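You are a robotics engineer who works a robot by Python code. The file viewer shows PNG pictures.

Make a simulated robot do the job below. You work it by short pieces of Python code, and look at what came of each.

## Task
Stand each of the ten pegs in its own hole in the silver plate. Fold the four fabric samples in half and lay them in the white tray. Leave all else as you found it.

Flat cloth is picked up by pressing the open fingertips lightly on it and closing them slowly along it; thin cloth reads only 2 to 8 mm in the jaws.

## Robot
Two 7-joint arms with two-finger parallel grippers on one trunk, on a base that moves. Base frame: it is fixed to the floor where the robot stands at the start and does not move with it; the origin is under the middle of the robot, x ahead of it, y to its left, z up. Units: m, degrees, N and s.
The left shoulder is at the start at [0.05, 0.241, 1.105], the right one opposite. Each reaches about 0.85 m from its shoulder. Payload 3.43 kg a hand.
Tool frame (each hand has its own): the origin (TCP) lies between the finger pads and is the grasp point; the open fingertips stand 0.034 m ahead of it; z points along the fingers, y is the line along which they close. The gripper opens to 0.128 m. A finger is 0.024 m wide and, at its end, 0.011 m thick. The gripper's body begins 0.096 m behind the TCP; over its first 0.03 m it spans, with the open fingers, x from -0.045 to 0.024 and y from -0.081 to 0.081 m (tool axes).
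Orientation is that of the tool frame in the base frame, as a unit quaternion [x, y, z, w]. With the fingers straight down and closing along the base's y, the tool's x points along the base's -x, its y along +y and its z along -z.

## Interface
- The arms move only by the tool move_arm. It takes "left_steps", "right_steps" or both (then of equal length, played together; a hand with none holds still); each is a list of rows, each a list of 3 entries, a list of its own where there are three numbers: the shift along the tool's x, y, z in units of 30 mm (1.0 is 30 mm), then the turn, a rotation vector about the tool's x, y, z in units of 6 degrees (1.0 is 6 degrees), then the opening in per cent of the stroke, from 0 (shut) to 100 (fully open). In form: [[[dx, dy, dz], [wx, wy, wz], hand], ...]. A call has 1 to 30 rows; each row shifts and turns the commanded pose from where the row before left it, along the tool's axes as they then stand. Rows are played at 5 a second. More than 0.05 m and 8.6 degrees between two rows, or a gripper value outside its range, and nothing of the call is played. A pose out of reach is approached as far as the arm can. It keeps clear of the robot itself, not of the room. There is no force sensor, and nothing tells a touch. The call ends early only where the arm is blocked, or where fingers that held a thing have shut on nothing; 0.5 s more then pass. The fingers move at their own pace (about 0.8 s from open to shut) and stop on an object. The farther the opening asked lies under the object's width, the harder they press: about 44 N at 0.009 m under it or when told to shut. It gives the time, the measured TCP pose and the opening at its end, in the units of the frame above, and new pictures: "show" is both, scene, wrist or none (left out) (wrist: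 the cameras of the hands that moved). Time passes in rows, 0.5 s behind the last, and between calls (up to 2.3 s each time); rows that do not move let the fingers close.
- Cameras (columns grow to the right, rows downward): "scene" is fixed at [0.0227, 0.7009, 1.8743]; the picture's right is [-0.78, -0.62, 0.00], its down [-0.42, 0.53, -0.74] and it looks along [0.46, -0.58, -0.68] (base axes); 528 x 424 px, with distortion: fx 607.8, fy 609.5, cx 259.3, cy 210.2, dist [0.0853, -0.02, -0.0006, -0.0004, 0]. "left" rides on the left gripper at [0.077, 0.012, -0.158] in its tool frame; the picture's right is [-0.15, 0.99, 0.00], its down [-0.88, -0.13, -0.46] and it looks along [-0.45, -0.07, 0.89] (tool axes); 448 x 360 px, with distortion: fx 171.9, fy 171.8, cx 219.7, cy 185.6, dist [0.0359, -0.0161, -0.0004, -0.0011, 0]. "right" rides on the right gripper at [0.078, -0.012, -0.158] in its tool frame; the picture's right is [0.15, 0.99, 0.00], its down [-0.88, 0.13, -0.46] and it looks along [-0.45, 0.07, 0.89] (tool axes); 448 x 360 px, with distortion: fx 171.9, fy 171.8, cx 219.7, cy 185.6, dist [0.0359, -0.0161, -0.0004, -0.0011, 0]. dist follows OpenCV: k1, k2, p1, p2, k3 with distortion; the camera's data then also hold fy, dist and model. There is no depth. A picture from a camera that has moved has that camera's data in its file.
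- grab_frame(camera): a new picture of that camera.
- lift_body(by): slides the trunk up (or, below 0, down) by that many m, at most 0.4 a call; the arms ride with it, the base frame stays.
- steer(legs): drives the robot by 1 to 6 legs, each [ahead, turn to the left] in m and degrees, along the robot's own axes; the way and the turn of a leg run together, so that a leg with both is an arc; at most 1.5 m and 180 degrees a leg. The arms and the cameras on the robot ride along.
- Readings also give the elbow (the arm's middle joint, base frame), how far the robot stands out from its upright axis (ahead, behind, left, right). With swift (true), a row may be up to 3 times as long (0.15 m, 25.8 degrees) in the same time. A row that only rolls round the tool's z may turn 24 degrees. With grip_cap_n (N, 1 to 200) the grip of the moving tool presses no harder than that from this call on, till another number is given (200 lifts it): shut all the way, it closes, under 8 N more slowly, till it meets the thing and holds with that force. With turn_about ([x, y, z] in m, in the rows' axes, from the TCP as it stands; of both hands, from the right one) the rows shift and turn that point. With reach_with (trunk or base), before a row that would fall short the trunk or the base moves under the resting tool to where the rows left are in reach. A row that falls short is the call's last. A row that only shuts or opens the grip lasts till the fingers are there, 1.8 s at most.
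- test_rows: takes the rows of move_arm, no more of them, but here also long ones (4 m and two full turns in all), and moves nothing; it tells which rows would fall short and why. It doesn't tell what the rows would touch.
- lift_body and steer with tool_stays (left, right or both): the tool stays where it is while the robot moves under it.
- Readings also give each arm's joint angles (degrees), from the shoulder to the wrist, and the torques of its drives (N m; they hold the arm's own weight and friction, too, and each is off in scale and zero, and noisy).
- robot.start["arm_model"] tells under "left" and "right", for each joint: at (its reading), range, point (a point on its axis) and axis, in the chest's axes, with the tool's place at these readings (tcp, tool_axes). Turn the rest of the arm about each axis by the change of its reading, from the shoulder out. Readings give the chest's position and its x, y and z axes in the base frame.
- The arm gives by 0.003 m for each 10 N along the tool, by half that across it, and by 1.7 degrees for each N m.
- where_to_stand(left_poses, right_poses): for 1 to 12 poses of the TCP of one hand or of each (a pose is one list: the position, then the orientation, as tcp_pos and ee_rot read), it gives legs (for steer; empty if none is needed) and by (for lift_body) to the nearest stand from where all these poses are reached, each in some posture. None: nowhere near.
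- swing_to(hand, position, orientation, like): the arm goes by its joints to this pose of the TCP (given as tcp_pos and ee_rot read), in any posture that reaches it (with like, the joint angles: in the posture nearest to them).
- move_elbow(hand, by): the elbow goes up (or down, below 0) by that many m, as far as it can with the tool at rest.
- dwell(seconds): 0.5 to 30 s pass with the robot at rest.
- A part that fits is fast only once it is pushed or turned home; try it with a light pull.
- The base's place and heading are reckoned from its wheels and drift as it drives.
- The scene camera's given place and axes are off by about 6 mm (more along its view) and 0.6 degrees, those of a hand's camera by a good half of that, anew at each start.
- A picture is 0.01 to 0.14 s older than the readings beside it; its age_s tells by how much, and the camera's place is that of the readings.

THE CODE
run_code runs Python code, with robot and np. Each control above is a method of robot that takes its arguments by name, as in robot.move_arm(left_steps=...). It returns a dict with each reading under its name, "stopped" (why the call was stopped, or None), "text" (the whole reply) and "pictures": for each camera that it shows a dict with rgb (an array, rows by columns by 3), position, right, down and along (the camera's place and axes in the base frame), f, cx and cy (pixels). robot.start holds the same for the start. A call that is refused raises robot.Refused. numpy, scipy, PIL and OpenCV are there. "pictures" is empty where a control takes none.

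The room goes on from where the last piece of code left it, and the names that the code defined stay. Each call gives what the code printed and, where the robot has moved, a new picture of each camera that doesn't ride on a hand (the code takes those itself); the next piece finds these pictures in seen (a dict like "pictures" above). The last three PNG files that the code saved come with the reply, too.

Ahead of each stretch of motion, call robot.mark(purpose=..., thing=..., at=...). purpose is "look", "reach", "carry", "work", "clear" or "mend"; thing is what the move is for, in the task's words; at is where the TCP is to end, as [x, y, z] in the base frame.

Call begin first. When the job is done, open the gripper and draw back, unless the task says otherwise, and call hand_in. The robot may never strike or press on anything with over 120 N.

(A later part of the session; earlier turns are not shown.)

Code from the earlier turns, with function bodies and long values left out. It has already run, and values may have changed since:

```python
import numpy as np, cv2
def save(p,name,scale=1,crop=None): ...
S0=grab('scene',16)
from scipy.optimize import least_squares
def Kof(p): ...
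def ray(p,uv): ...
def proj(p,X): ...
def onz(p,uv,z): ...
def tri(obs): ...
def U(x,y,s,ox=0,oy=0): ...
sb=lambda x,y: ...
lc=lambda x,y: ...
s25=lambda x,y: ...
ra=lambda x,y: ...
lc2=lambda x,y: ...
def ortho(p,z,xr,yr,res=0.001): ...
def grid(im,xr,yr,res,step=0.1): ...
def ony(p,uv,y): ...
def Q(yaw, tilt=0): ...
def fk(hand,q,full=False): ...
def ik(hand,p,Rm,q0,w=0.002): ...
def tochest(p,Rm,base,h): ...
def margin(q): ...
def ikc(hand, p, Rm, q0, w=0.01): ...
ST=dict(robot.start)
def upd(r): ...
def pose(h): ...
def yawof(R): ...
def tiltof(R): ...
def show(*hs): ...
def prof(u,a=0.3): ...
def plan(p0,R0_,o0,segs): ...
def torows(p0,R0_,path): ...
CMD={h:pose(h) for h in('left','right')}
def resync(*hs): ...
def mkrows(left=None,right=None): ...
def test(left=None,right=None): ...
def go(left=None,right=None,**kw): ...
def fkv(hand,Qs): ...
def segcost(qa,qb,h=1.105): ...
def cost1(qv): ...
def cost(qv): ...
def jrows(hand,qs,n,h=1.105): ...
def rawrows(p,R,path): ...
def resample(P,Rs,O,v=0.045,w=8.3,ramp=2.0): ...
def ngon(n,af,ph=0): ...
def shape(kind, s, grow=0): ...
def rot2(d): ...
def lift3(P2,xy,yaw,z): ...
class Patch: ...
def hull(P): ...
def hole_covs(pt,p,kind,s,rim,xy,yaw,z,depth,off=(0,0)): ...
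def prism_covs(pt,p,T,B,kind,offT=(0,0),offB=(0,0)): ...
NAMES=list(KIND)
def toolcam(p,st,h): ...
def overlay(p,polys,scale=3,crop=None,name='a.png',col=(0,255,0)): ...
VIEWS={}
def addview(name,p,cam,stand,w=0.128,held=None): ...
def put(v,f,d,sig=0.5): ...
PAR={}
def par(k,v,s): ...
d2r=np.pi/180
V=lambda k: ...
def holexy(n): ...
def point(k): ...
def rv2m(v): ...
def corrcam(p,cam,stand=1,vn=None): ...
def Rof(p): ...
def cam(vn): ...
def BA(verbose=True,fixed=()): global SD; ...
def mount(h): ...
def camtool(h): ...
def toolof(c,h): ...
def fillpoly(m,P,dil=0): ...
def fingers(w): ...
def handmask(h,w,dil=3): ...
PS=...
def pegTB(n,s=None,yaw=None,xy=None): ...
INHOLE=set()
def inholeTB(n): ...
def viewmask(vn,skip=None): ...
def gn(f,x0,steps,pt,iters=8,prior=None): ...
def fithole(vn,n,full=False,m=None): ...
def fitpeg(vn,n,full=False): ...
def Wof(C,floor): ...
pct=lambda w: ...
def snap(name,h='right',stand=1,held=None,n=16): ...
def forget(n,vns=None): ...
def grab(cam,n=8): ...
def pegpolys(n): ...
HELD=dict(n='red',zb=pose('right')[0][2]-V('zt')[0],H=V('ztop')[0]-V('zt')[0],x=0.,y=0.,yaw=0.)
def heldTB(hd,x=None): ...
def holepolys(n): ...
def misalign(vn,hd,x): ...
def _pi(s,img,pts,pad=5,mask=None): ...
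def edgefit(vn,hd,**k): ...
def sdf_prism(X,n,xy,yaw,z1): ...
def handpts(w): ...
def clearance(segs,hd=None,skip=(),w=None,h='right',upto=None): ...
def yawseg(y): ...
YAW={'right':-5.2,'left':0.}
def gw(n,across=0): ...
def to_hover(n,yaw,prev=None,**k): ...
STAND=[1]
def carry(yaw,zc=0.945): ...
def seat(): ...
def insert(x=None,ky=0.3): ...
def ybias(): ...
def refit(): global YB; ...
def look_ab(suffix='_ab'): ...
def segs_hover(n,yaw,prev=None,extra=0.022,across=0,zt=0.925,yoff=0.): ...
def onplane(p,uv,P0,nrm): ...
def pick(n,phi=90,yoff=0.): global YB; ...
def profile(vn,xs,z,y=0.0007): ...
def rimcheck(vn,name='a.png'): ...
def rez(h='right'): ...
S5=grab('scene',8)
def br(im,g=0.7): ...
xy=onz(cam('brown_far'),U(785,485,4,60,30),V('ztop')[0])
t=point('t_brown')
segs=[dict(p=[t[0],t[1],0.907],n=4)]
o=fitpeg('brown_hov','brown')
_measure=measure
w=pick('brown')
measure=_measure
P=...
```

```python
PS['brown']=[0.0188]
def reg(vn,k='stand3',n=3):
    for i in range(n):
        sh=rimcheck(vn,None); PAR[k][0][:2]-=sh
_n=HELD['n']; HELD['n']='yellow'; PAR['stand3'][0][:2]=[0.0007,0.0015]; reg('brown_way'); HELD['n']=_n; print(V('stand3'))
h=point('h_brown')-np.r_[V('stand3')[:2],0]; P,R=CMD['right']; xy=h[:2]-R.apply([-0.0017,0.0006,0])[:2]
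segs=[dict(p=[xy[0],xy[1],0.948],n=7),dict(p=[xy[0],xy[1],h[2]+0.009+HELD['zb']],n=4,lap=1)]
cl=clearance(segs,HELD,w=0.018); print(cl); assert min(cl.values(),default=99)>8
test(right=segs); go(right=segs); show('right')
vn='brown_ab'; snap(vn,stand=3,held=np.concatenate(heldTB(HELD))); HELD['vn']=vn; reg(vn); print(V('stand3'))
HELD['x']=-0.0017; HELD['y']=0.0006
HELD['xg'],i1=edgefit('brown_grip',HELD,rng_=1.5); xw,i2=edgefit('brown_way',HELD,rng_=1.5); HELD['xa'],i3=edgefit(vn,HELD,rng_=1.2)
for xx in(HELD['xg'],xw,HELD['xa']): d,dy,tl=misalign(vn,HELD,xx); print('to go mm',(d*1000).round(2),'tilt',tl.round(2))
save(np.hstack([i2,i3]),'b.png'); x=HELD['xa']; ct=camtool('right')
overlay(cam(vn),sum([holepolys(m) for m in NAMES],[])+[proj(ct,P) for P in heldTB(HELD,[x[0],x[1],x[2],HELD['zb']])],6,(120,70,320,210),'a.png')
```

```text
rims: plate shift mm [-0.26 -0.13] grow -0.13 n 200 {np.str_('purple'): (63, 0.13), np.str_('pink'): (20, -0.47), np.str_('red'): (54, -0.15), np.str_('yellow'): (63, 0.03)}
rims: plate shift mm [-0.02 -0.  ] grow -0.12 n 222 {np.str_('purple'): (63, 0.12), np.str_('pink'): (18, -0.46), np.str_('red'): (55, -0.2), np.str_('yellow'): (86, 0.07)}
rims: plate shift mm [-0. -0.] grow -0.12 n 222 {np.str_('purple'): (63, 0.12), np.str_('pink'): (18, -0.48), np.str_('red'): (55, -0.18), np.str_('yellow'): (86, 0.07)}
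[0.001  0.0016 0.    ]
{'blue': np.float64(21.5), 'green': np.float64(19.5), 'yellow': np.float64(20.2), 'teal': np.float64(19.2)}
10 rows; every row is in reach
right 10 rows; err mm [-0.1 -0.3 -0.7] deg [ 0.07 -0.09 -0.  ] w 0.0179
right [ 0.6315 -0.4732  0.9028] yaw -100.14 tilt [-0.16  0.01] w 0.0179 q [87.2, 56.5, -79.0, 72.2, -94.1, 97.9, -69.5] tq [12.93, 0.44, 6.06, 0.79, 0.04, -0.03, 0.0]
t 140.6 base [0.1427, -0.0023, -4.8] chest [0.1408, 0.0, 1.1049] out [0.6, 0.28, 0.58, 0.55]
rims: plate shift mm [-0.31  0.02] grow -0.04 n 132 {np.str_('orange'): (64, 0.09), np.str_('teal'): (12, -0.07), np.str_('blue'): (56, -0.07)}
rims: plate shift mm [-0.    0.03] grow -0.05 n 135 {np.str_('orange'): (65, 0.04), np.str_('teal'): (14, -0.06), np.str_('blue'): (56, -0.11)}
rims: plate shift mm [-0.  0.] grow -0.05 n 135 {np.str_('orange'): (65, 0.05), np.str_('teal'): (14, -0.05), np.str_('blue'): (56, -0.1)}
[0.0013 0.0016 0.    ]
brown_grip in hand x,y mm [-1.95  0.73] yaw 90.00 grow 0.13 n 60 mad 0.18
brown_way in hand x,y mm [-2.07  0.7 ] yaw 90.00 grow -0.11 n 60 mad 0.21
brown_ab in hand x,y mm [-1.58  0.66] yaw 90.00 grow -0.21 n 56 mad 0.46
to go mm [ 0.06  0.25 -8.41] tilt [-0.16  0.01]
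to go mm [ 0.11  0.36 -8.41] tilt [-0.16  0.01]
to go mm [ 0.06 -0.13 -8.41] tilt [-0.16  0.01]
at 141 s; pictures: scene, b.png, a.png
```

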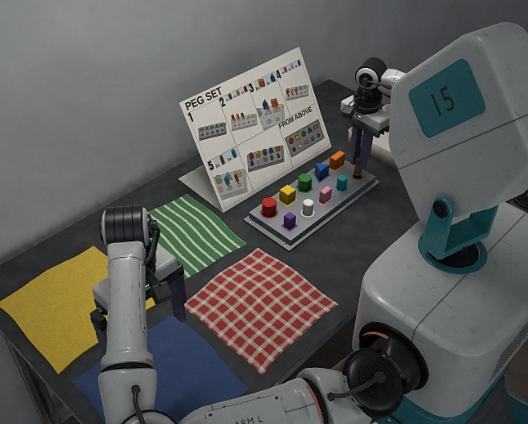

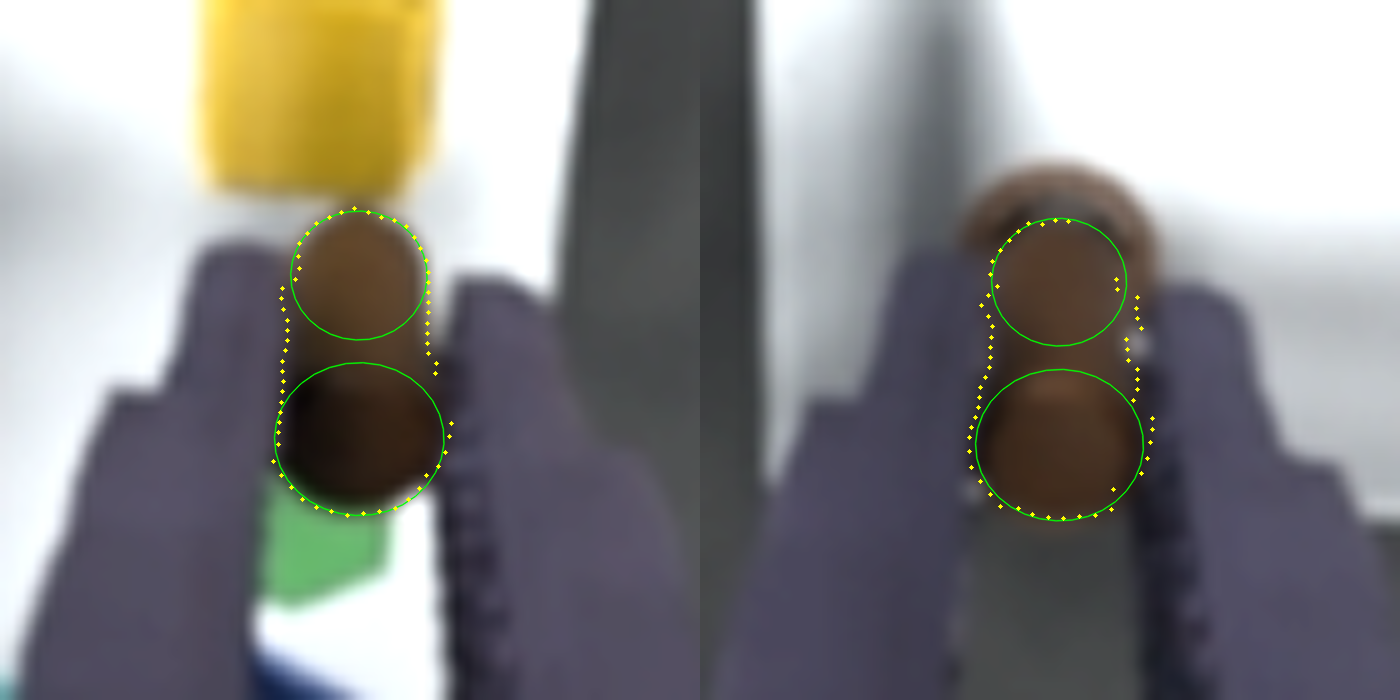

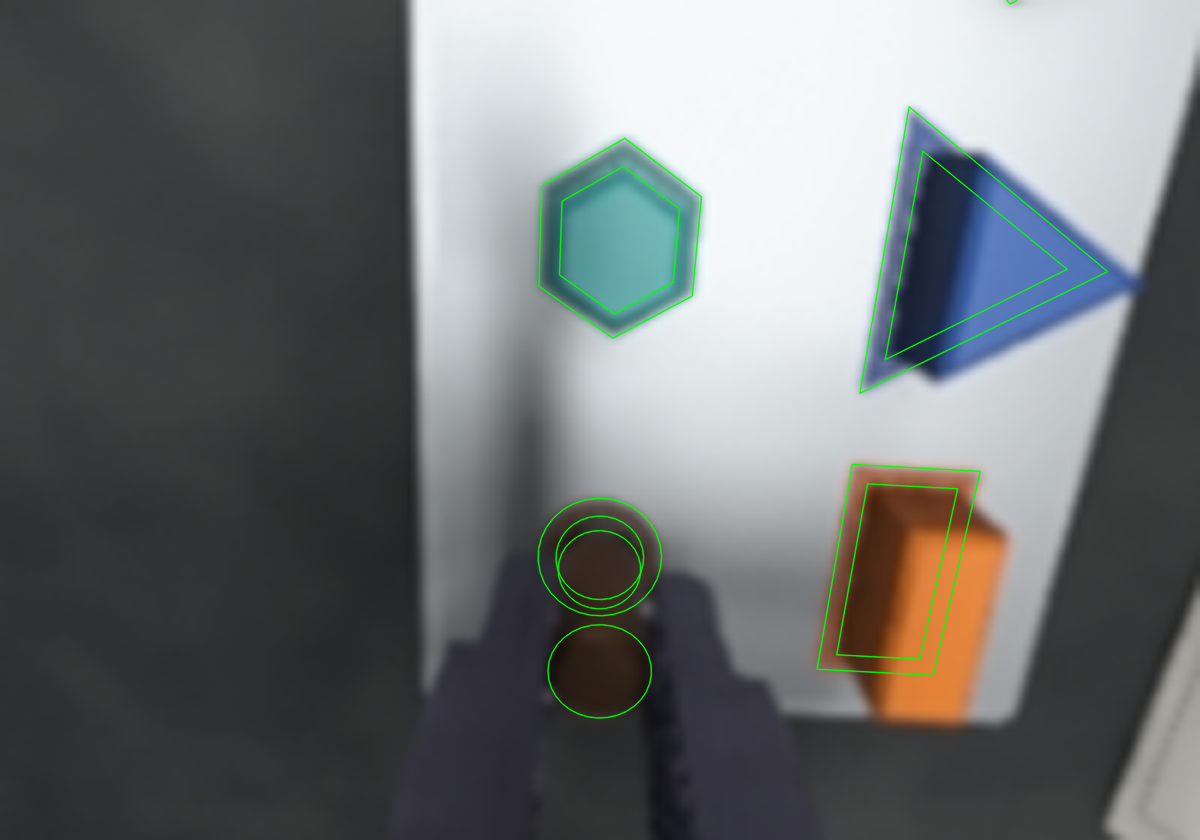

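```python
rez(); print(insert(np.array([-0.0019,0.0007,90,0])))
save(br(S0['rgb'],0.9),'a.png',8,(335,90,485,205))
save(VIEWS['yellow_hov']['p']['rgb'],'b.png',3)
save(VIEWS['green_hov']['p']['rgb'],'c.png',3)
```

```text
use [-0.0019  0.0007 90.      0.    ] to go [ 0.08  0.19 -8.41] -0.0
right 5 rows; err mm [0.1 0.1 0.5] deg [ 0.07 -0.09 -0.  ] w 0.0179
dtorque [-0.2   0.29  0.22 -0.2  -0.05 -0.05 -0.02]
right 4 rows; err mm [-0.5 -0.4  1.3] deg [-0.01 -0.16  0.  ] w 0.0179
right [ 0.6311 -0.4734  0.8744] yaw -100.14 tilt [-0.09 -0.07] w 0.0179 q [84.1, 56.8, -79.6, 72.6, -94.7, 94.4, -69.5] tq [12.57, -0.07, 5.64, 0.39, 0.0, 0.02, -0.05]
t 143.0 base [0.1427, -0.0024, -4.8] chest [0.1407, 0.0, 1.1049] out [0.6, 0.28, 0.58, 0.55]
above pick level mm 7.8
True
at 143 s; pictures: scene, a.png, b.png, c.png
```

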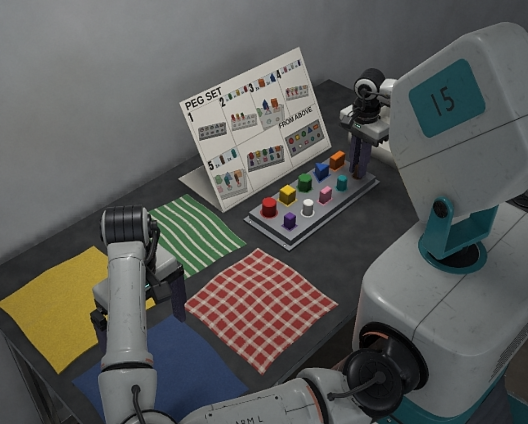

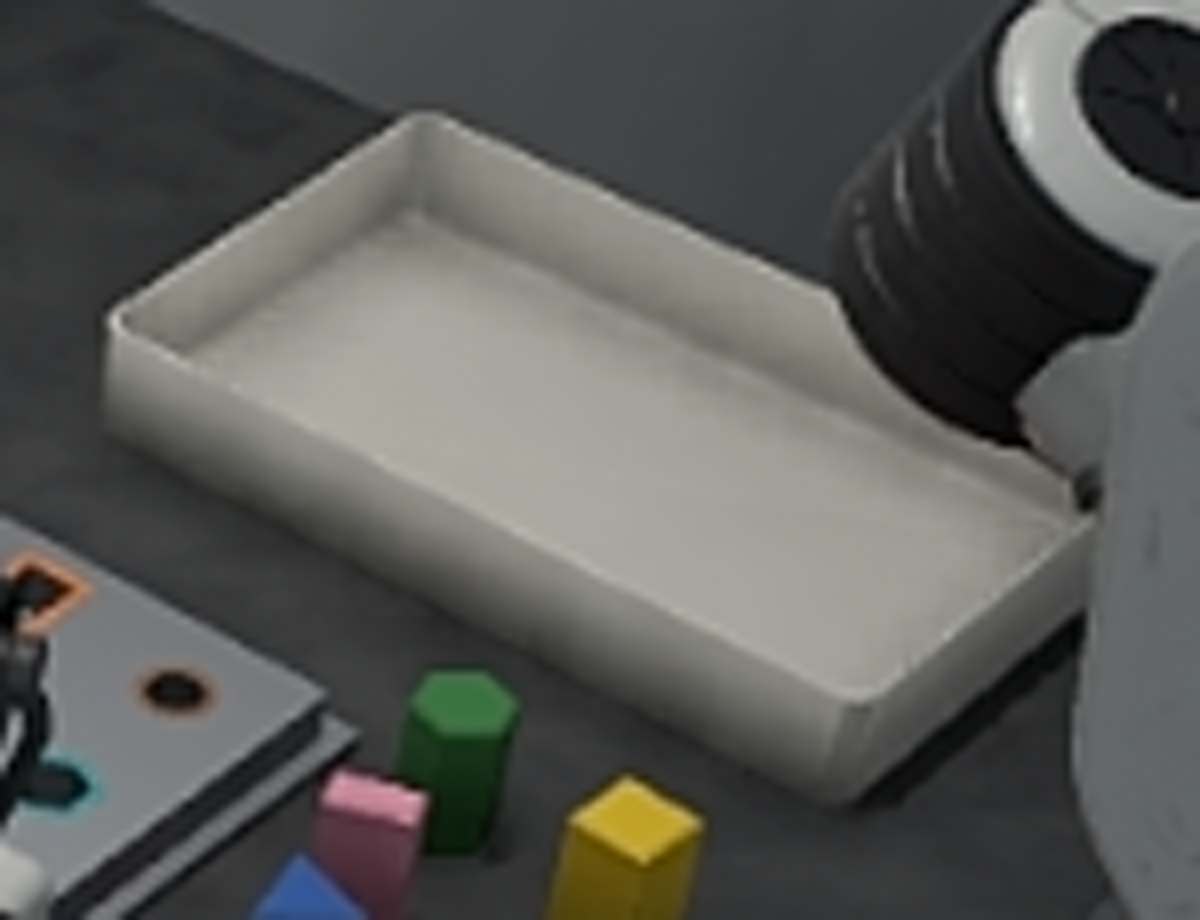

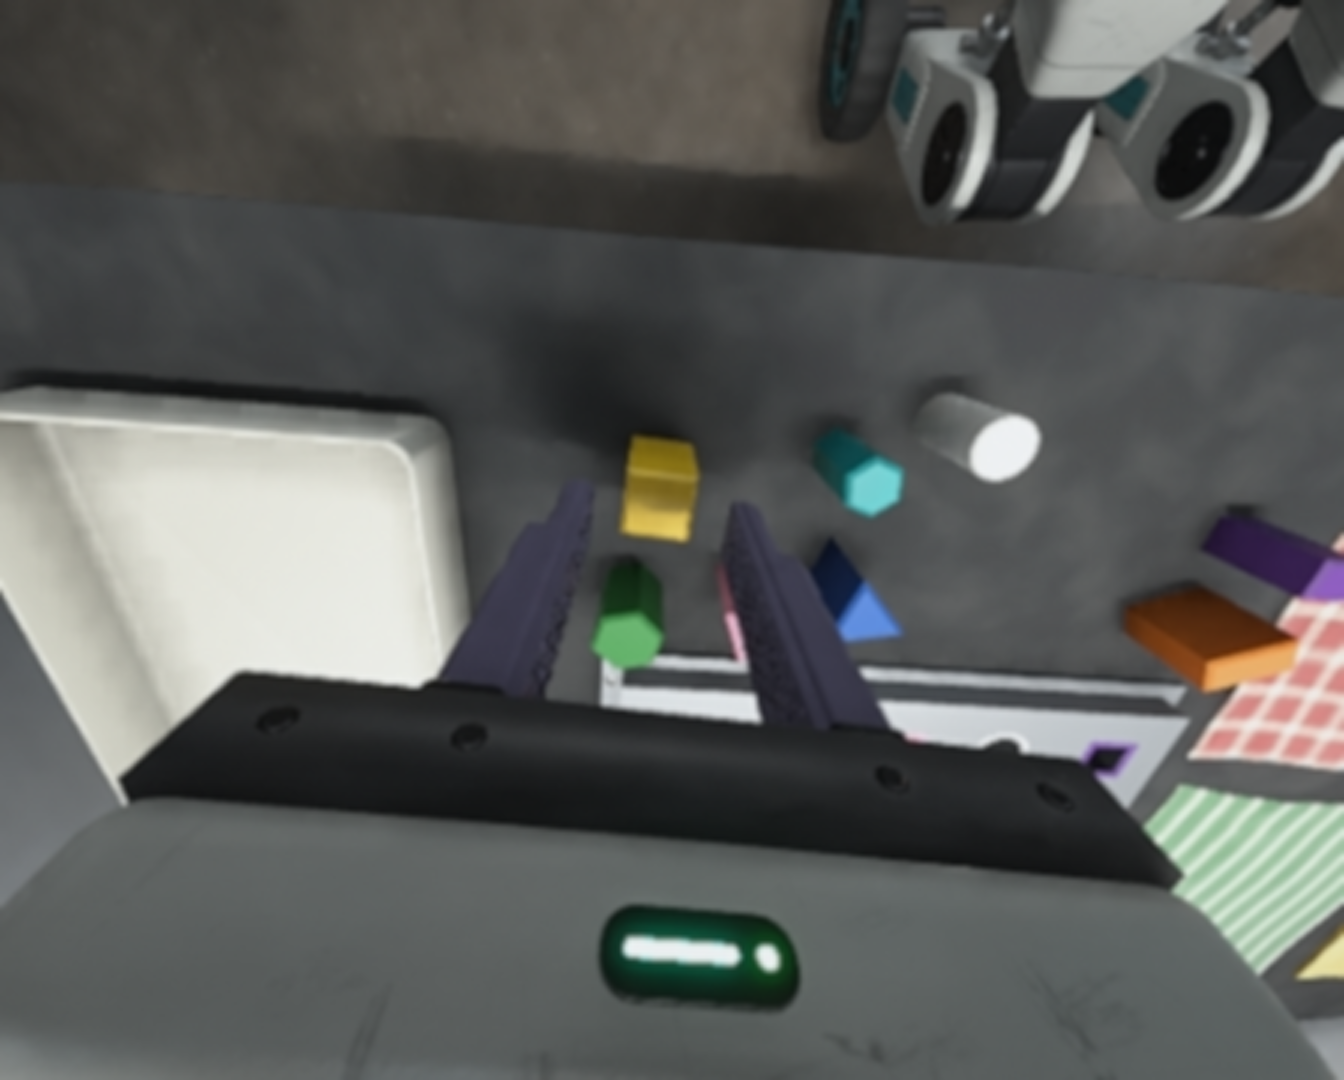

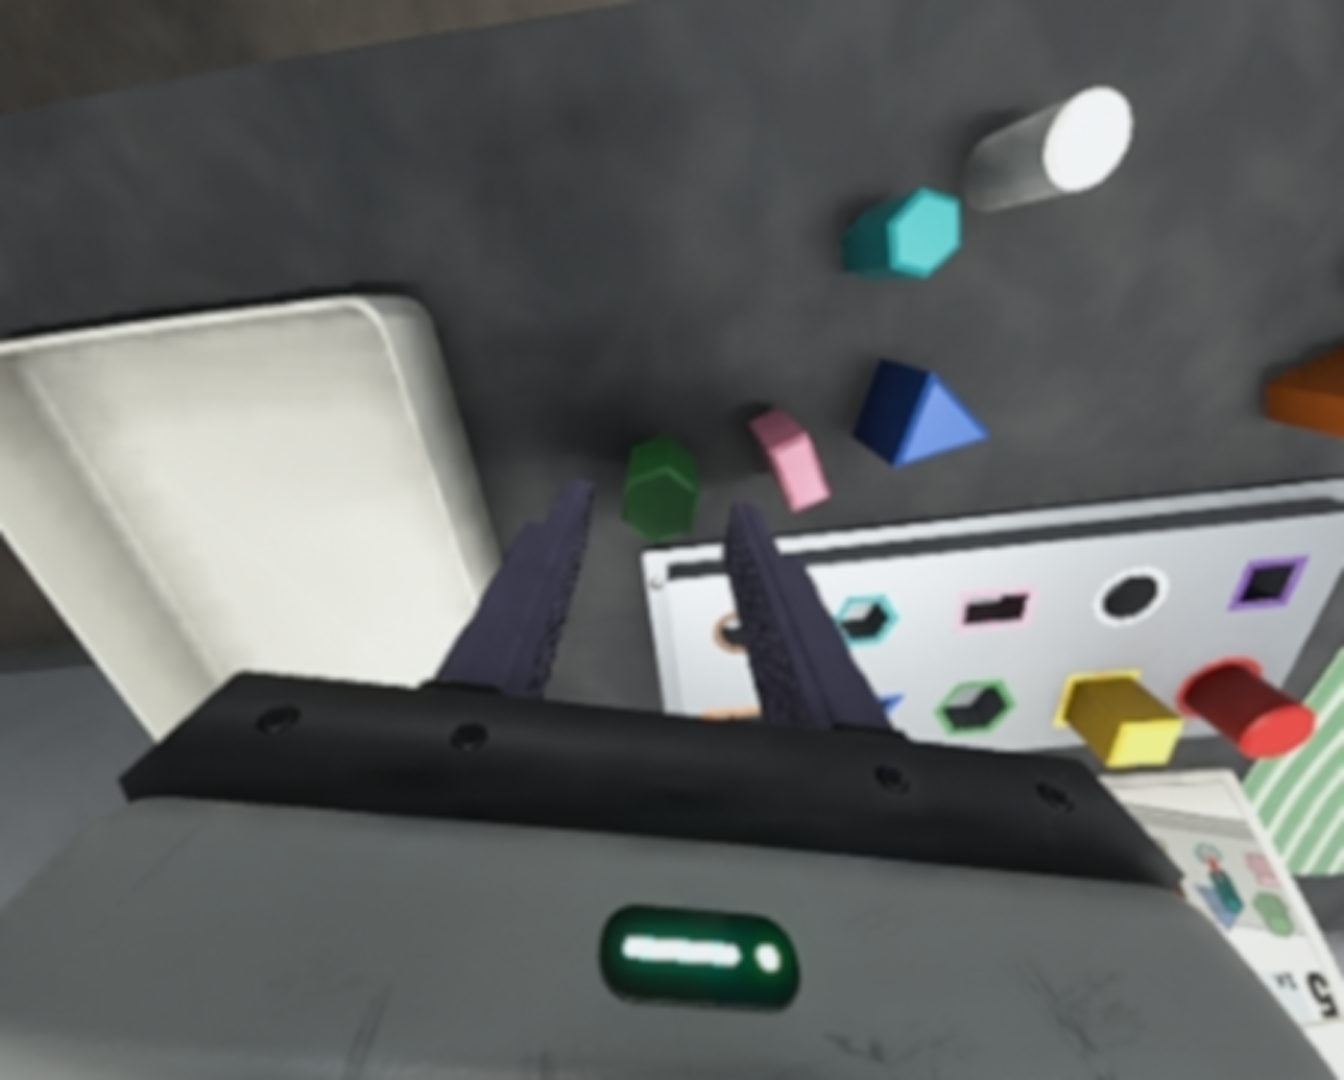

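```python
sa=lambda x,y:U(x,y,8,335,90); u3=lambda x,y:U(x,y,3)
E=[('S',sa,dict(L=[(150,345),(500,522),(800,682)],F=[(150,297),(380,137)],R=[(480,131),(800,282)],N=[(900,672),(1060,543)])),
   ('yellow_hov',u3,dict(N=[(50,418),(350,443)],L=[(414,500),(436,660)],R=[(5,598),(115,790)])),
   ('green_hov',u3,dict(N=[(50,342),(320,306)],L=[(395,370),(465,600)],R=[(10,545),(150,728)]))]
def tres(x):
    r=[]
    for vn,f,d in E:
        for k,qs in d.items():
            for q in qs:
                l=(onz(cam(vn),f(*q),x[5])[:2]-x[:2])@rot2(x[2]); r.append(dict(L=l[1]-x[4]/2,R=l[1]+x[4]/2,F=l[0]-x[3]/2,N=l[0]+x[3]/2)[k]*1000)
    return np.array(r)
s=least_squares(tres,[.59,-.69,-5,.33,.19,.85],x_scale=[.01,.01,1,.01,.01,.01]); TRAY=s.x; print(TRAY,s.fun.round(1))
Sc=cam('S'); zc=V('zt')[0]+.002
CL=dict(red=[(845,762),(655,937),(454,766),(644,619)],blue=[(622,973),None,(179,957),(436,784)],green=[(616,608),(409,741),(265,593),(468,486)],yellow=[(394,759),(147,935),(-3,760),(233,614)])
CC={k:[onz(Sc,s25(*q),zc) if q else point('c_bnl') for q in v] for k,v in CL.items()}
for k,v in CC.items():
    v=CC[k]=np.array(v); print(k,v[:,:2].round(3).tolist(),'sides',np.linalg.norm(v-np.roll(v,-1,0),axis=1).round(3),'centre',v.mean(0).round(3))
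print([ (k,point('c_'+k).round(3)) for k in('rnr','rnl','rfl','bnr','bnl','bfr','ynr','ynl')])
print('edge',onz(cam('yellow_hov'),u3(0,181),zc),onz(cam('yellow_hov'),u3(1340,298),zc),onz(cam('L2'),s25(666,194),zc))
xr=(0.4,1.05);yr=(-0.2,0.5)
c0=dict(Sc); c0['rgb']=S0['rgb']; c1=dict(Sc); c1['rgb']=S5['rgb']
save(np.hstack([grid(ortho(cam('L2'),zc,xr,yr,0.001),xr,yr,0.001),grid(ortho(c0,zc,xr,yr,0.001),xr,yr,0.001)]),'a.png')
```

```text
[ 0.5911 -0.7016 -5.7161  0.3168  0.1988  0.8517] [ 0.  -1.1  2.2 -2.3  2.3 -1.8  0.3  0.3  0.4  0.2  0.6  0.7  0.2 -0.1  0.8 -0.2 -1.3  0.3 -2.3 -1.1  1.8]
red [[0.435, -0.089], [0.455, 0.157], [0.702, 0.135], [0.686, -0.113]] sides [0.246 0.248 0.248 0.252] centre [0.57  0.023 0.807]
blue [[0.454, 0.198], [0.488, 0.441], [0.736, 0.406], [0.7, 0.159]] sides [0.246 0.25  0.249 0.249] centre [0.595 0.301 0.807]
green [[0.717, -0.107], [0.754, 0.14], [1.001, 0.097], [0.96, -0.148]] sides [0.25  0.251 0.248 0.246] centre [ 0.858 -0.004  0.807]
yellow [[0.749, 0.163], [0.771, 0.409], [1.019, 0.381], [1.002, 0.136]] sides [0.247 0.249 0.246 0.255] centre [0.885 0.272 0.807]
[('rnr', array([ 0.435, -0.091,  0.806])), ('rnl', array([0.454, 0.156, 0.807])), ('rfl', array([0.703, 0.135, 0.808])), ('bnr', array([0.454, 0.197, 0.807])), ('bnl', array([0.488, 0.441, 0.808])), ('bfr', array([0.701, 0.159, 0.807])), ('ynr', array([0.75 , 0.162, 0.807])), ('ynl', array([0.771, 0.41 , 0.807]))]
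edge [ 0.3422 -0.7473  0.8072] [ 0.3956 -0.1696  0.8072] [0.4525 0.461  0.8072]
at 143 s; pictures: a.png
```

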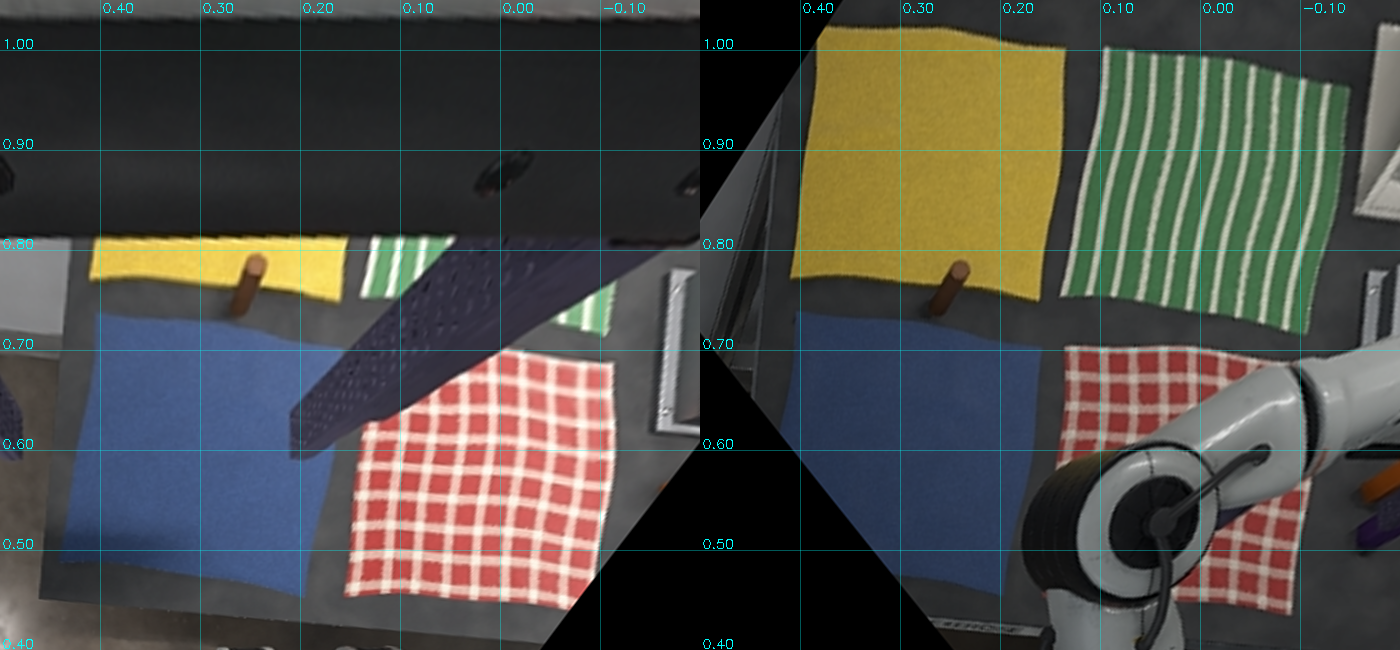

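```python
ims=[]
for vn,crop in(('purple_hov',(0,0,170,200)),('white_hov',(0,0,200,130)),('teal_hov',(0,0,200,130)),('R0',(280,0,448,150)),('L1',(0,0,200,90)),('R1',(220,0,448,90))):
    c=dict(cam(vn)); c['rgb']=br(c['rgb']); im=overlay(c,[],4,crop,None)
    for x in range(crop[0]+20-crop[0]%20,crop[2],20): cv2.putText(im,str(x),((x-crop[0])*4-10,12),0,.4,(255,255,0),1); cv2.line(im,((x-crop[0])*4+2,14),((x-crop[0])*4+2,22),(255,255,0),1)
    for y in range(20,crop[3],20): cv2.putText(im,str(y),(12,y*4+6),0,.4,(255,255,0),1); cv2.line(im,(0,y*4+2),(10,y*4+2),(255,255,0),1)
    ims.append(im)
def stack(ims,axis=1):
    n=max(i.shape[1-axis] for i in ims)
    return np.concatenate([np.pad(i,((0,n-i.shape[0]),(0,4),(0,0)) if axis==1 else ((0,4),(0,n-i.shape[1]),(0,0))) for i in ims],axis)
save(stack([ims[0],ims[3]]),'a.png'); save(stack([ims[1],ims[2]],0),'b.png'); save(stack([ims[4],ims[5]],0),'c.png')
```

```text
at 143 s; pictures: a.png, b.png, c.png
```

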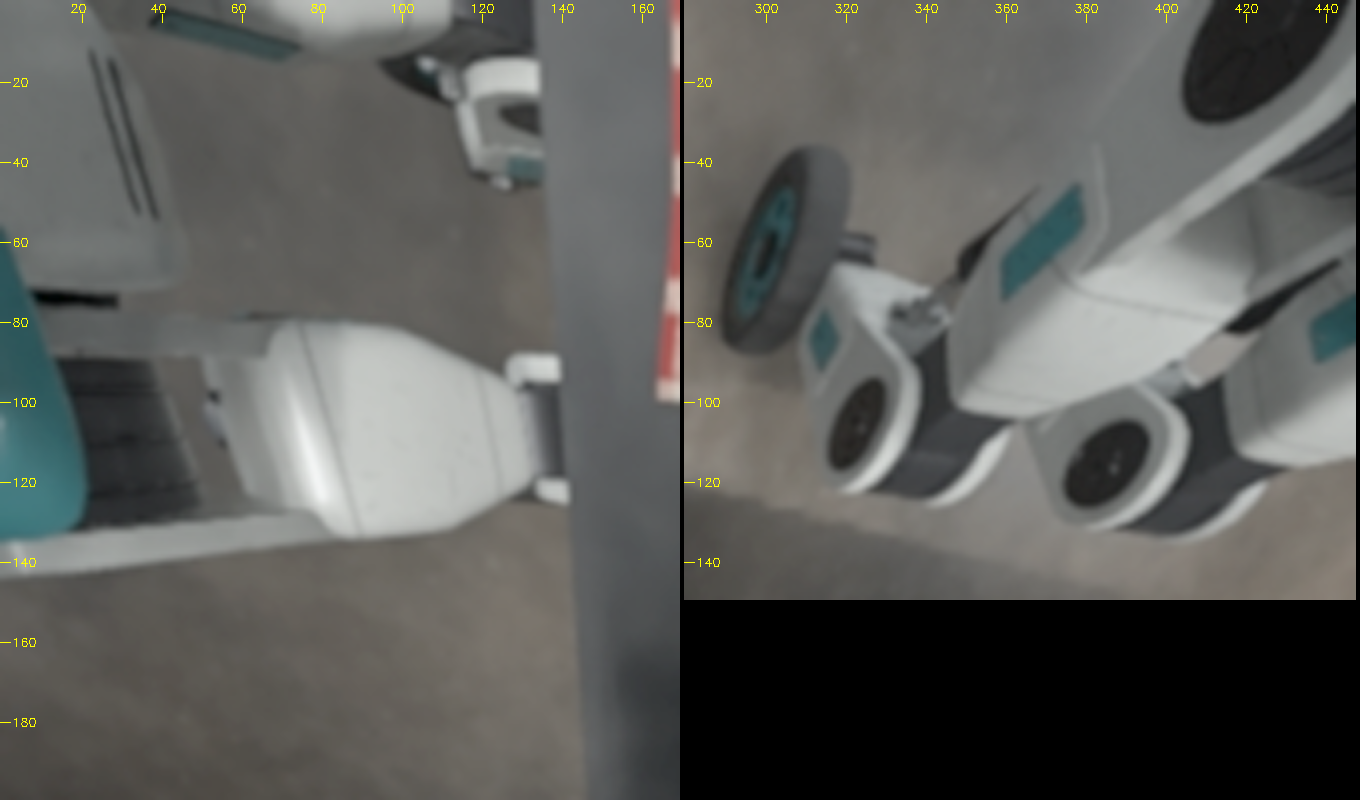

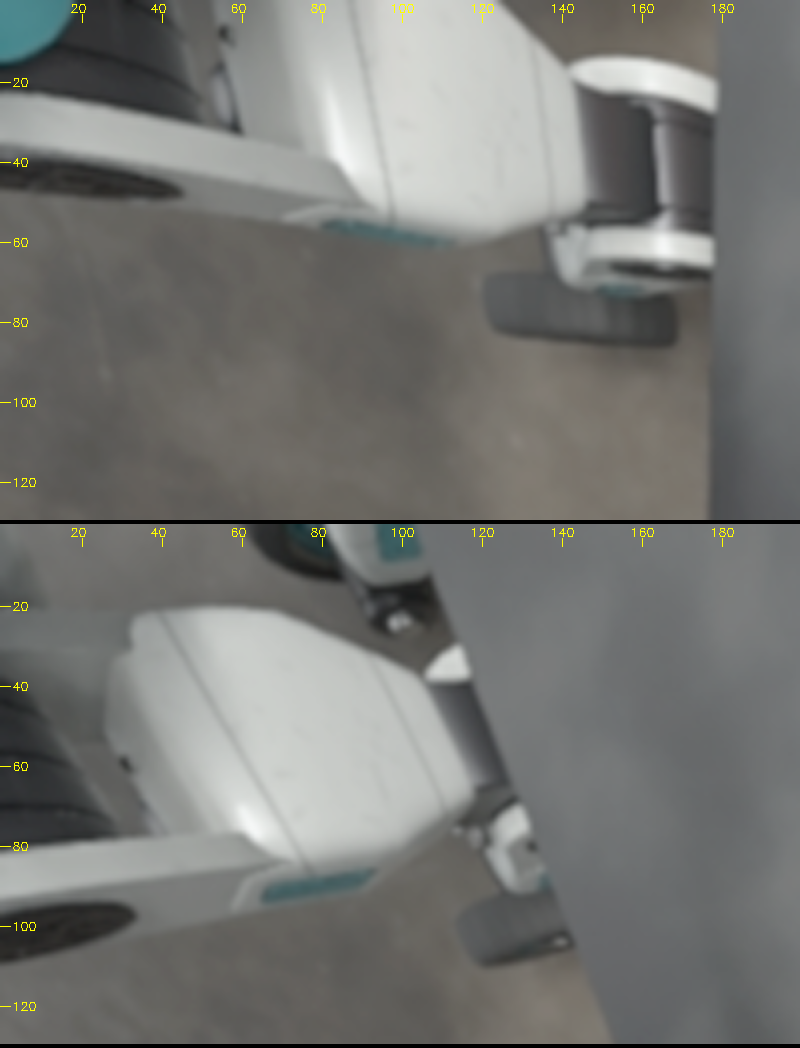

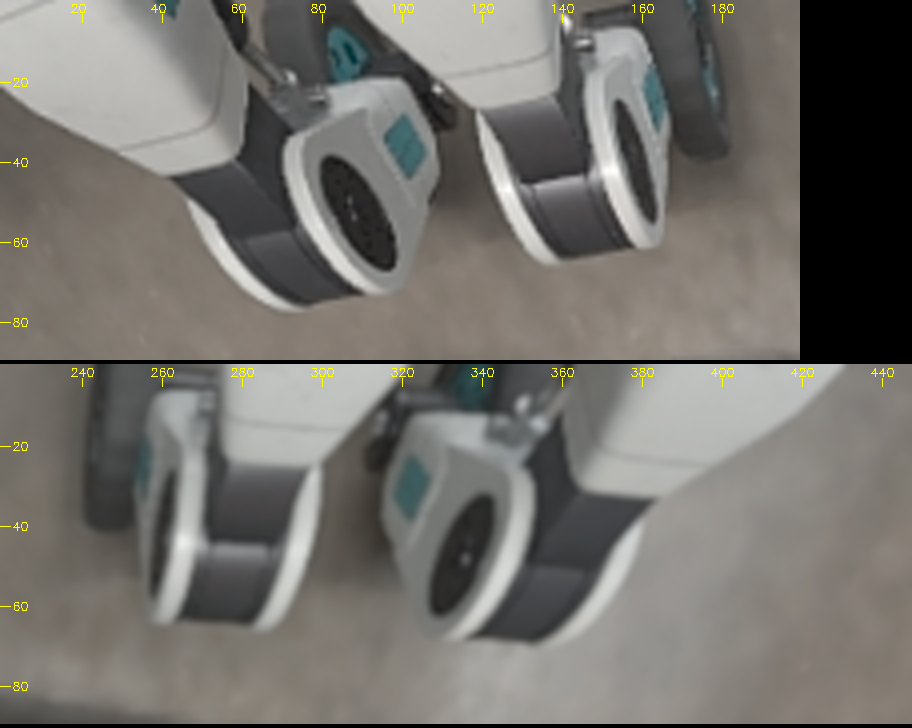

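```python
def rob(X,stand): return (X-[0.1416 if stand else 0,0,0]).round(3)
cp,cw,ctl,c0_=cam('purple_hov'),cam('white_hov'),cam('teal_hov'),dict(cam('R0')); c0_['position']=c0_['position']+[0.140,0,0]
print('teal corner',*[rob(*(lambda o:(o[0],1))(tri([(cp,(15,131)),(cw,(9,13))])))])
print('thigh seam outer',rob(tri([(cp,(88,133)),(cw,(97,55)),(ctl,(77,86)),(c0_,(378,69))])[0],1))
print('thigh low outer',rob(tri([(cp,(124,124)),(cw,(137,53)),(ctl,(110,70))])[0],1))
print('hip disc',rob(tri([(cw,(15,44)),(ctl,(5,102)),(c0_,(425,3))])[0],1))
print('knee disc R outer',tri([(cam('R0'),(322.5,106)),(cam('R1'),(260,47))]))
print('knee disc L inner',tri([(cam('R0'),(385,116)),(cam('R1'),(335.5,48))]))
print('knee front seam R',tri([(cam('L1'),(64,58)),(cam('R1'),(279,45))]))
print('knee front L',tri([(cam('L1'),(148,63)),(cam('R1'),(346,69))]))
for q in((44,65),(22,120),(0,60),(0,143)):
    print(q,[rob(onz(cp,q,z),1) for z in(0.66,0.72,0.78,0.84,0.9)])
print('leg',tri([(cam('L1'),s25(576,311)),(cam('L0'),s25(697,279))]),onz(cam('L1'),s25(576,311),0),onz(cam('L0'),s25(697,279),0),onz(cam('R1'),s25(820,350),0))
```

```text
teal corner [-0.008 -0.162  0.732]
thigh seam outer [ 0.034 -0.189  0.602]
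thigh low outer [ 0.093 -0.17   0.531]
hip disc [-0.083 -0.187  0.663]
knee disc R outer (array([ 0.1343, -0.1761,  0.3817]), [array([-1. ,  0.9]), array([ 0.7, -1.3])])
knee disc L inner (array([0.1308, 0.0803, 0.397 ]), [array([ 0.3, -0.2]), array([-0.2,  0.3])])
knee front seam R (array([ 0.1472, -0.1335,  0.4624]), [array([0., 0.]), array([ 0., -0.])])
knee front L (array([0.1909, 0.1281, 0.4179]), [array([-0. , -0.1]), array([-0. ,  0.1])])
(44, 65) [array([ 0.027, -0.048,  0.66 ]), array([ 0.077, -0.054,  0.72 ]), array([ 0.127, -0.059,  0.78 ]), array([ 0.177, -0.065,  0.84 ]), array([ 0.227, -0.071,  0.9  ])]
(22, 120) [array([-0.061, -0.153,  0.66 ]), array([ 0.002, -0.143,  0.72 ]), array([ 0.064, -0.134,  0.78 ]), array([ 0.127, -0.124,  0.84 ]), array([ 0.19 , -0.114,  0.9  ])]
(0, 60) [array([-0.058, -0.041,  0.66 ]), array([ 0.005, -0.048,  0.72 ]), array([ 0.067, -0.055,  0.78 ]), array([ 0.129, -0.061,  0.84 ]), array([ 0.191, -0.068,  0.9  ])]
(0, 143) [array([-0.136, -0.207,  0.66 ]), array([-0.063, -0.189,  0.72 ]), array([ 0.011, -0.172,  0.78 ]), array([ 0.085, -0.154,  0.84 ]), array([ 0.159, -0.137,  0.9  ])]
leg (array([0.5019, 0.4134, 0.0048]), [array([0.1, 0.6]), array([-0.1, -0.6])]) [0.4988 0.4132 0.    ] [0.5062 0.4153 0.    ] [0.51   0.4119 0.    ]
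at 143 s; pictures: none, as the robot has not moved
```

```python
def boxpts(x,y,z,st=0.02):
    g=[np.linspace(a,b,max(2,int(np.ceil((b-a)/st))+1)) for a,b in(x,y,z)]; return np.array(np.meshgrid(*g)).reshape(3,-1).T
HANDPTS=np.r_[boxpts((-.045,.03),(-.09,.09),(-.16,-.096)),boxpts((.05,.105),(-.035,.035),(-.19,-.14)),boxpts((-.045,.045),(-.045,.045),(-.28,-.16)),boxpts((-.012,.012),(-.045,.045),(-.096,.034))]
from scipy.spatial import cKDTree
def handgap(paths):
    out=[]
    for (pl,Rl,_),(pr,Rr,_) in zip(paths['left'],paths['right']):
        out.append(cKDTree(Rl.apply(HANDPTS)+pl).query(Rr.apply(HANDPTS)+pr)[0].min())
    return np.array(out)
def torows(p0,R0_,path,k=1):
    rows=[];p=p0;R=R0_
    for p1,R1,o in path:
        d=R.inv().apply(p1-p); w=np.degrees((R.inv()*R1).as_rotvec())
        assert np.linalg.norm(d)<0.0499*LIM[0] and np.linalg.norm(w)<8.59*LIM[0],(len(rows),d,w)
        rows.append([[round(float(x),5) for x in d/0.03],[round(float(x),5) for x in w/6],round(float(np.clip(o,0,100)),2)]); p,R=p1,R1
    return rows
LIM=[1]
def pinchpts(C,inset=0.03):
    # corners: near right, near left, far left, far right
    mr=(C[0]+C[3])/2; ml=(C[1]+C[2])/2; u=(ml-mr)/np.linalg.norm(ml-mr)
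    return (ml-u*inset)[:2],(mr+u*inset)[:2],np.degrees(np.arctan2(u[1],u[0]))
P,R=CMD['right']; INHOLE.add('brown')
robot.mark(purpose='clear',thing='brown peg',at=[P[0],P[1],0.93])
go(right=[dict(o=pct(0.032),n=1)])
r=upd(robot.lift_body(by=0.055)); resync('left','right'); show('left','right')
pl,pr,ang=pinchpts(CC['red']); pl=pl-V('stand3')[:2]; pr=pr-V('stand3')[:2]; print(pl,pr,ang)
yl=yawof(CMD['left'][1]); yr_=yawof(CMD['right'][1]); O0=pct(0.05)
segL=[dict(dyaw=ang+180-yl,o=O0,n=22,a=0.2),dict(p=[pl[0],pl[1],0.885],n=14,lap=12)]
segR=[dict(p=[pr[0],pr[1],0.935],R=Q(ang-180),o=O0,n=21),dict(p=[pr[0],pr[1],0.885],n=6,lap=3)]
LIM[0]=3; paths,rows=mkrows(segL,segR); print(handgap(paths).round(3)); print(clearance(segR,w=0.05)); test(segL,segR); LIM[0]=1
```

```text
right 1 rows; err mm [-0.4 -0.3 -0. ] deg [0. 0. 0.] w 0.032
left [0.5704 0.3253 1.0839] yaw -4.81 tilt [-0.11  0.  ] w 0.1279 q [112.3, 68.6, -87.5, 105.0, -75.4, 110.3, -140.7] tq [9.6, -3.21, 5.1, -1.46, 0.14, 0.12, -0.04]
right [ 0.6317 -0.4733  0.928 ] yaw -100.14 tilt [-0.25 -0.06] w 0.032 q [84.1, 56.7, -79.9, 72.5, -94.6, 94.1, -69.4] tq [13.39, 0.28, 6.34, 0.48, 0.05, 0.1, 0.0]
t 144.8 base [0.1427, -0.0023, -4.8] chest [0.1409, -0.0001, 1.1608] out [0.6, 0.28, 0.58, 0.55]
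[0.5748 0.1144] [ 0.5617 -0.0723] 85.96987629347859
[0.598 0.595 0.581 0.564 0.549 0.521 0.486 0.462 0.435 0.407 0.386 0.351 0.306 0.265 0.208 0.161 0.127 0.103 0.09  0.074 0.059 0.047 0.04  0.037]
{}
24 rows; every row is in reach
at 145 s; pictures: scene
```

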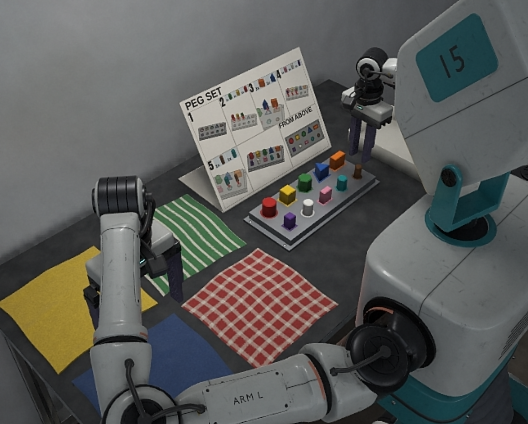

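```python
robot.mark(purpose='reach',thing='red checked fabric sample',at=[(pl[0]+pr[0])/2,(pl[1]+pr[1])/2,0.84])
LIM[0]=3; go(segL,segR,swift=True); LIM[0]=1; show('left','right')
def look2(name,n=8,crop=(40,20,410,270),sc=2):
    out={h:grab(h,n) for h in('left','right')}; out['scene']=grab('scene',4); PICS[name]=out; out['st']=dict(ST)
    save(stack([out[h]['rgb'][crop[1]:crop[3],crop[0]:crop[2]] for h in('left','right')]),'a.png',sc)
    return out
PICS={}
o=look2('red_hov'); save(br(o['scene']['rgb'],.85),'b.png',3,(100,120,420,400))
```

```text
left 24 rows; err mm [0.5 0.4 0.2] deg [ 0.05 -0.    0.06] w 0.0519
right 24 rows; err mm [-0.8  0.2  0.3] deg [0.01 0.16 0.22] w 0.0511
left [0.5753 0.1148 0.8852] yaw -93.97 tilt [0.01 0.16] w 0.0519 q [99.9, 37.8, -109.3, 109.2, -86.8, 75.1, 160.5] tq [12.42, -0.26, 6.19, -0.42, -0.08, -0.13, 0.02]
right [ 0.5609 -0.0721  0.8853] yaw -93.81 tilt [-0.16  0.01] w 0.0511 q [80.6, 19.5, -85.9, 98.3, -98.5, 92.2, -12.7] tq [13.9, -0.16, 6.69, 1.29, 0.02, -0.03, -0.02]
t 150.0 base [0.1427, -0.0023, -4.8] chest [0.1407, 0.0, 1.16] out [0.49, 0.28, 0.48, 0.38]
at 150 s; pictures: scene, a.png, b.png
```

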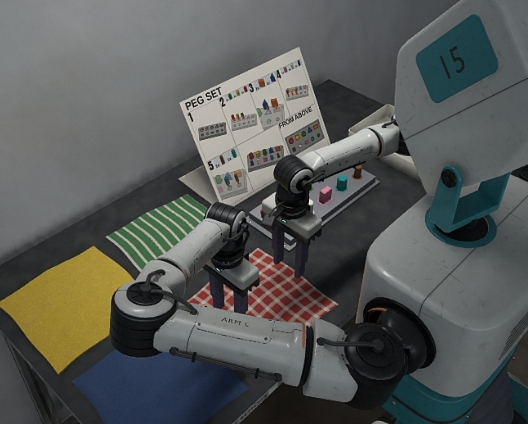

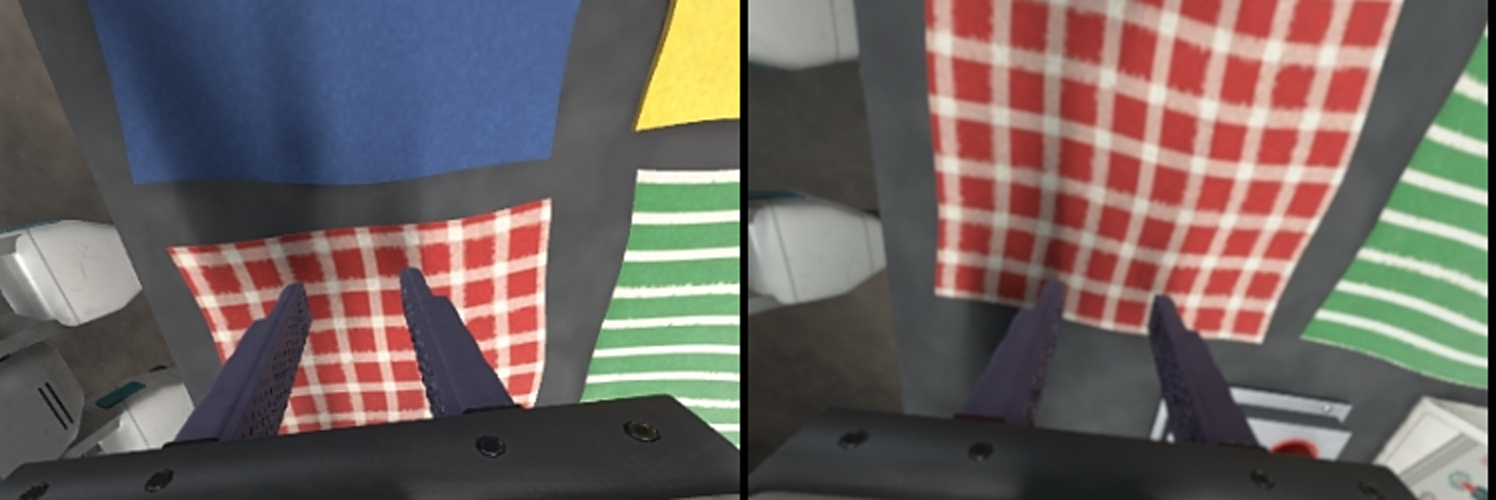

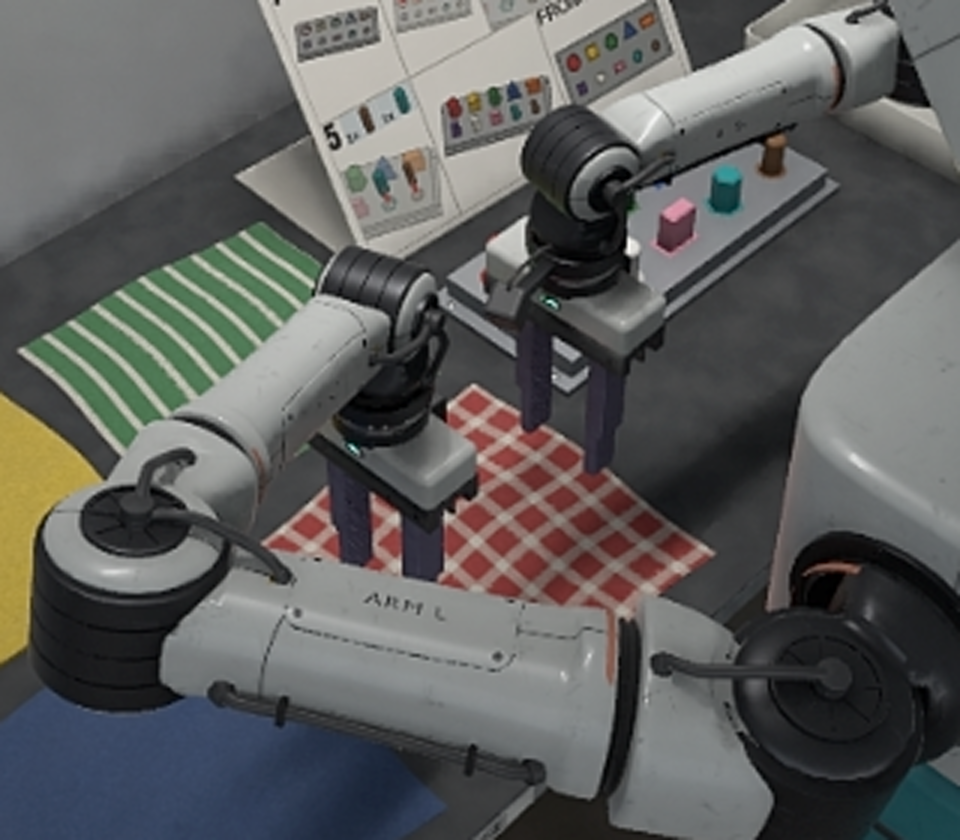

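```python
def tc(o,h): return corrcam(o[h],h,99)
def pk(o,h,x,y,z=None,crop=(40,20),sc=2):
    if h=='right': x-=(370*sc+4*sc)
    return onz(tc(o,h),U(x,y,sc,*crop),zc if z is None else z)
C=np.array([pk(o,'right',936,294),pk(o,'left',168,247),pk(o,'left',551,199),pk(o,'right',1262,342)]); print(C,CC['red'])
pl,pr,ang=pinchpts(C); print(pl,pr,ang)
resync('left','right')
tq0={h:np.array(ST[h+'_joint torques']) for h in('left','right')}
def press(pl,pr,ang,z=0.8385):
    tq0={h:np.array(ST[h+'_joint torques']) for h in('left','right')}
    go(*[[dict(p=[p[0],p[1],z+0.010],R=Q(ang-180),n=3),dict(p=[p[0],p[1],z],n=3,lap=1)] for p in(pl,pr)])
    for h in tq0: print(h,pose(h)[0],'dtq',(np.array(ST[h+'_joint torques'])-tq0[h]).round(2))
press(pl,pr,ang)
o=look2('red_press',crop=(130,110,310,240),sc=4)
```

```text
[[ 0.4365 -0.0925  0.8072]
 [ 0.4575  0.1573  0.8072]
 [ 0.7067  0.1345  0.8072]
 [ 0.6869 -0.1139  0.8072]] [[ 0.4353 -0.0886  0.8072]
 [ 0.4545  0.1569  0.8072]
 [ 0.702   0.1349  0.8072]
 [ 0.6865 -0.1127  0.8072]]
[0.5796 0.116 ] [ 0.5641 -0.0733] 85.31957496230764
left 5 rows; err mm [ 0.3 -0.8 -0.4] deg [ 0.16 -0.01  0.22] w 0.0519
right 5 rows; err mm [-0.  -0.3  0.2] deg [-0.01 -0.16  0.06] w 0.0511
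left [0.5799 0.1152 0.8381] dtq [ 0.1  -0.03 -0.36  0.05  0.07  0.02 -0.09]
right [ 0.5641 -0.0736  0.8387] dtq [-0.72 -0.89 -0.1  -0.08 -0.11 -0.02 -0.02]
at 151 s; pictures: scene, a.png
```

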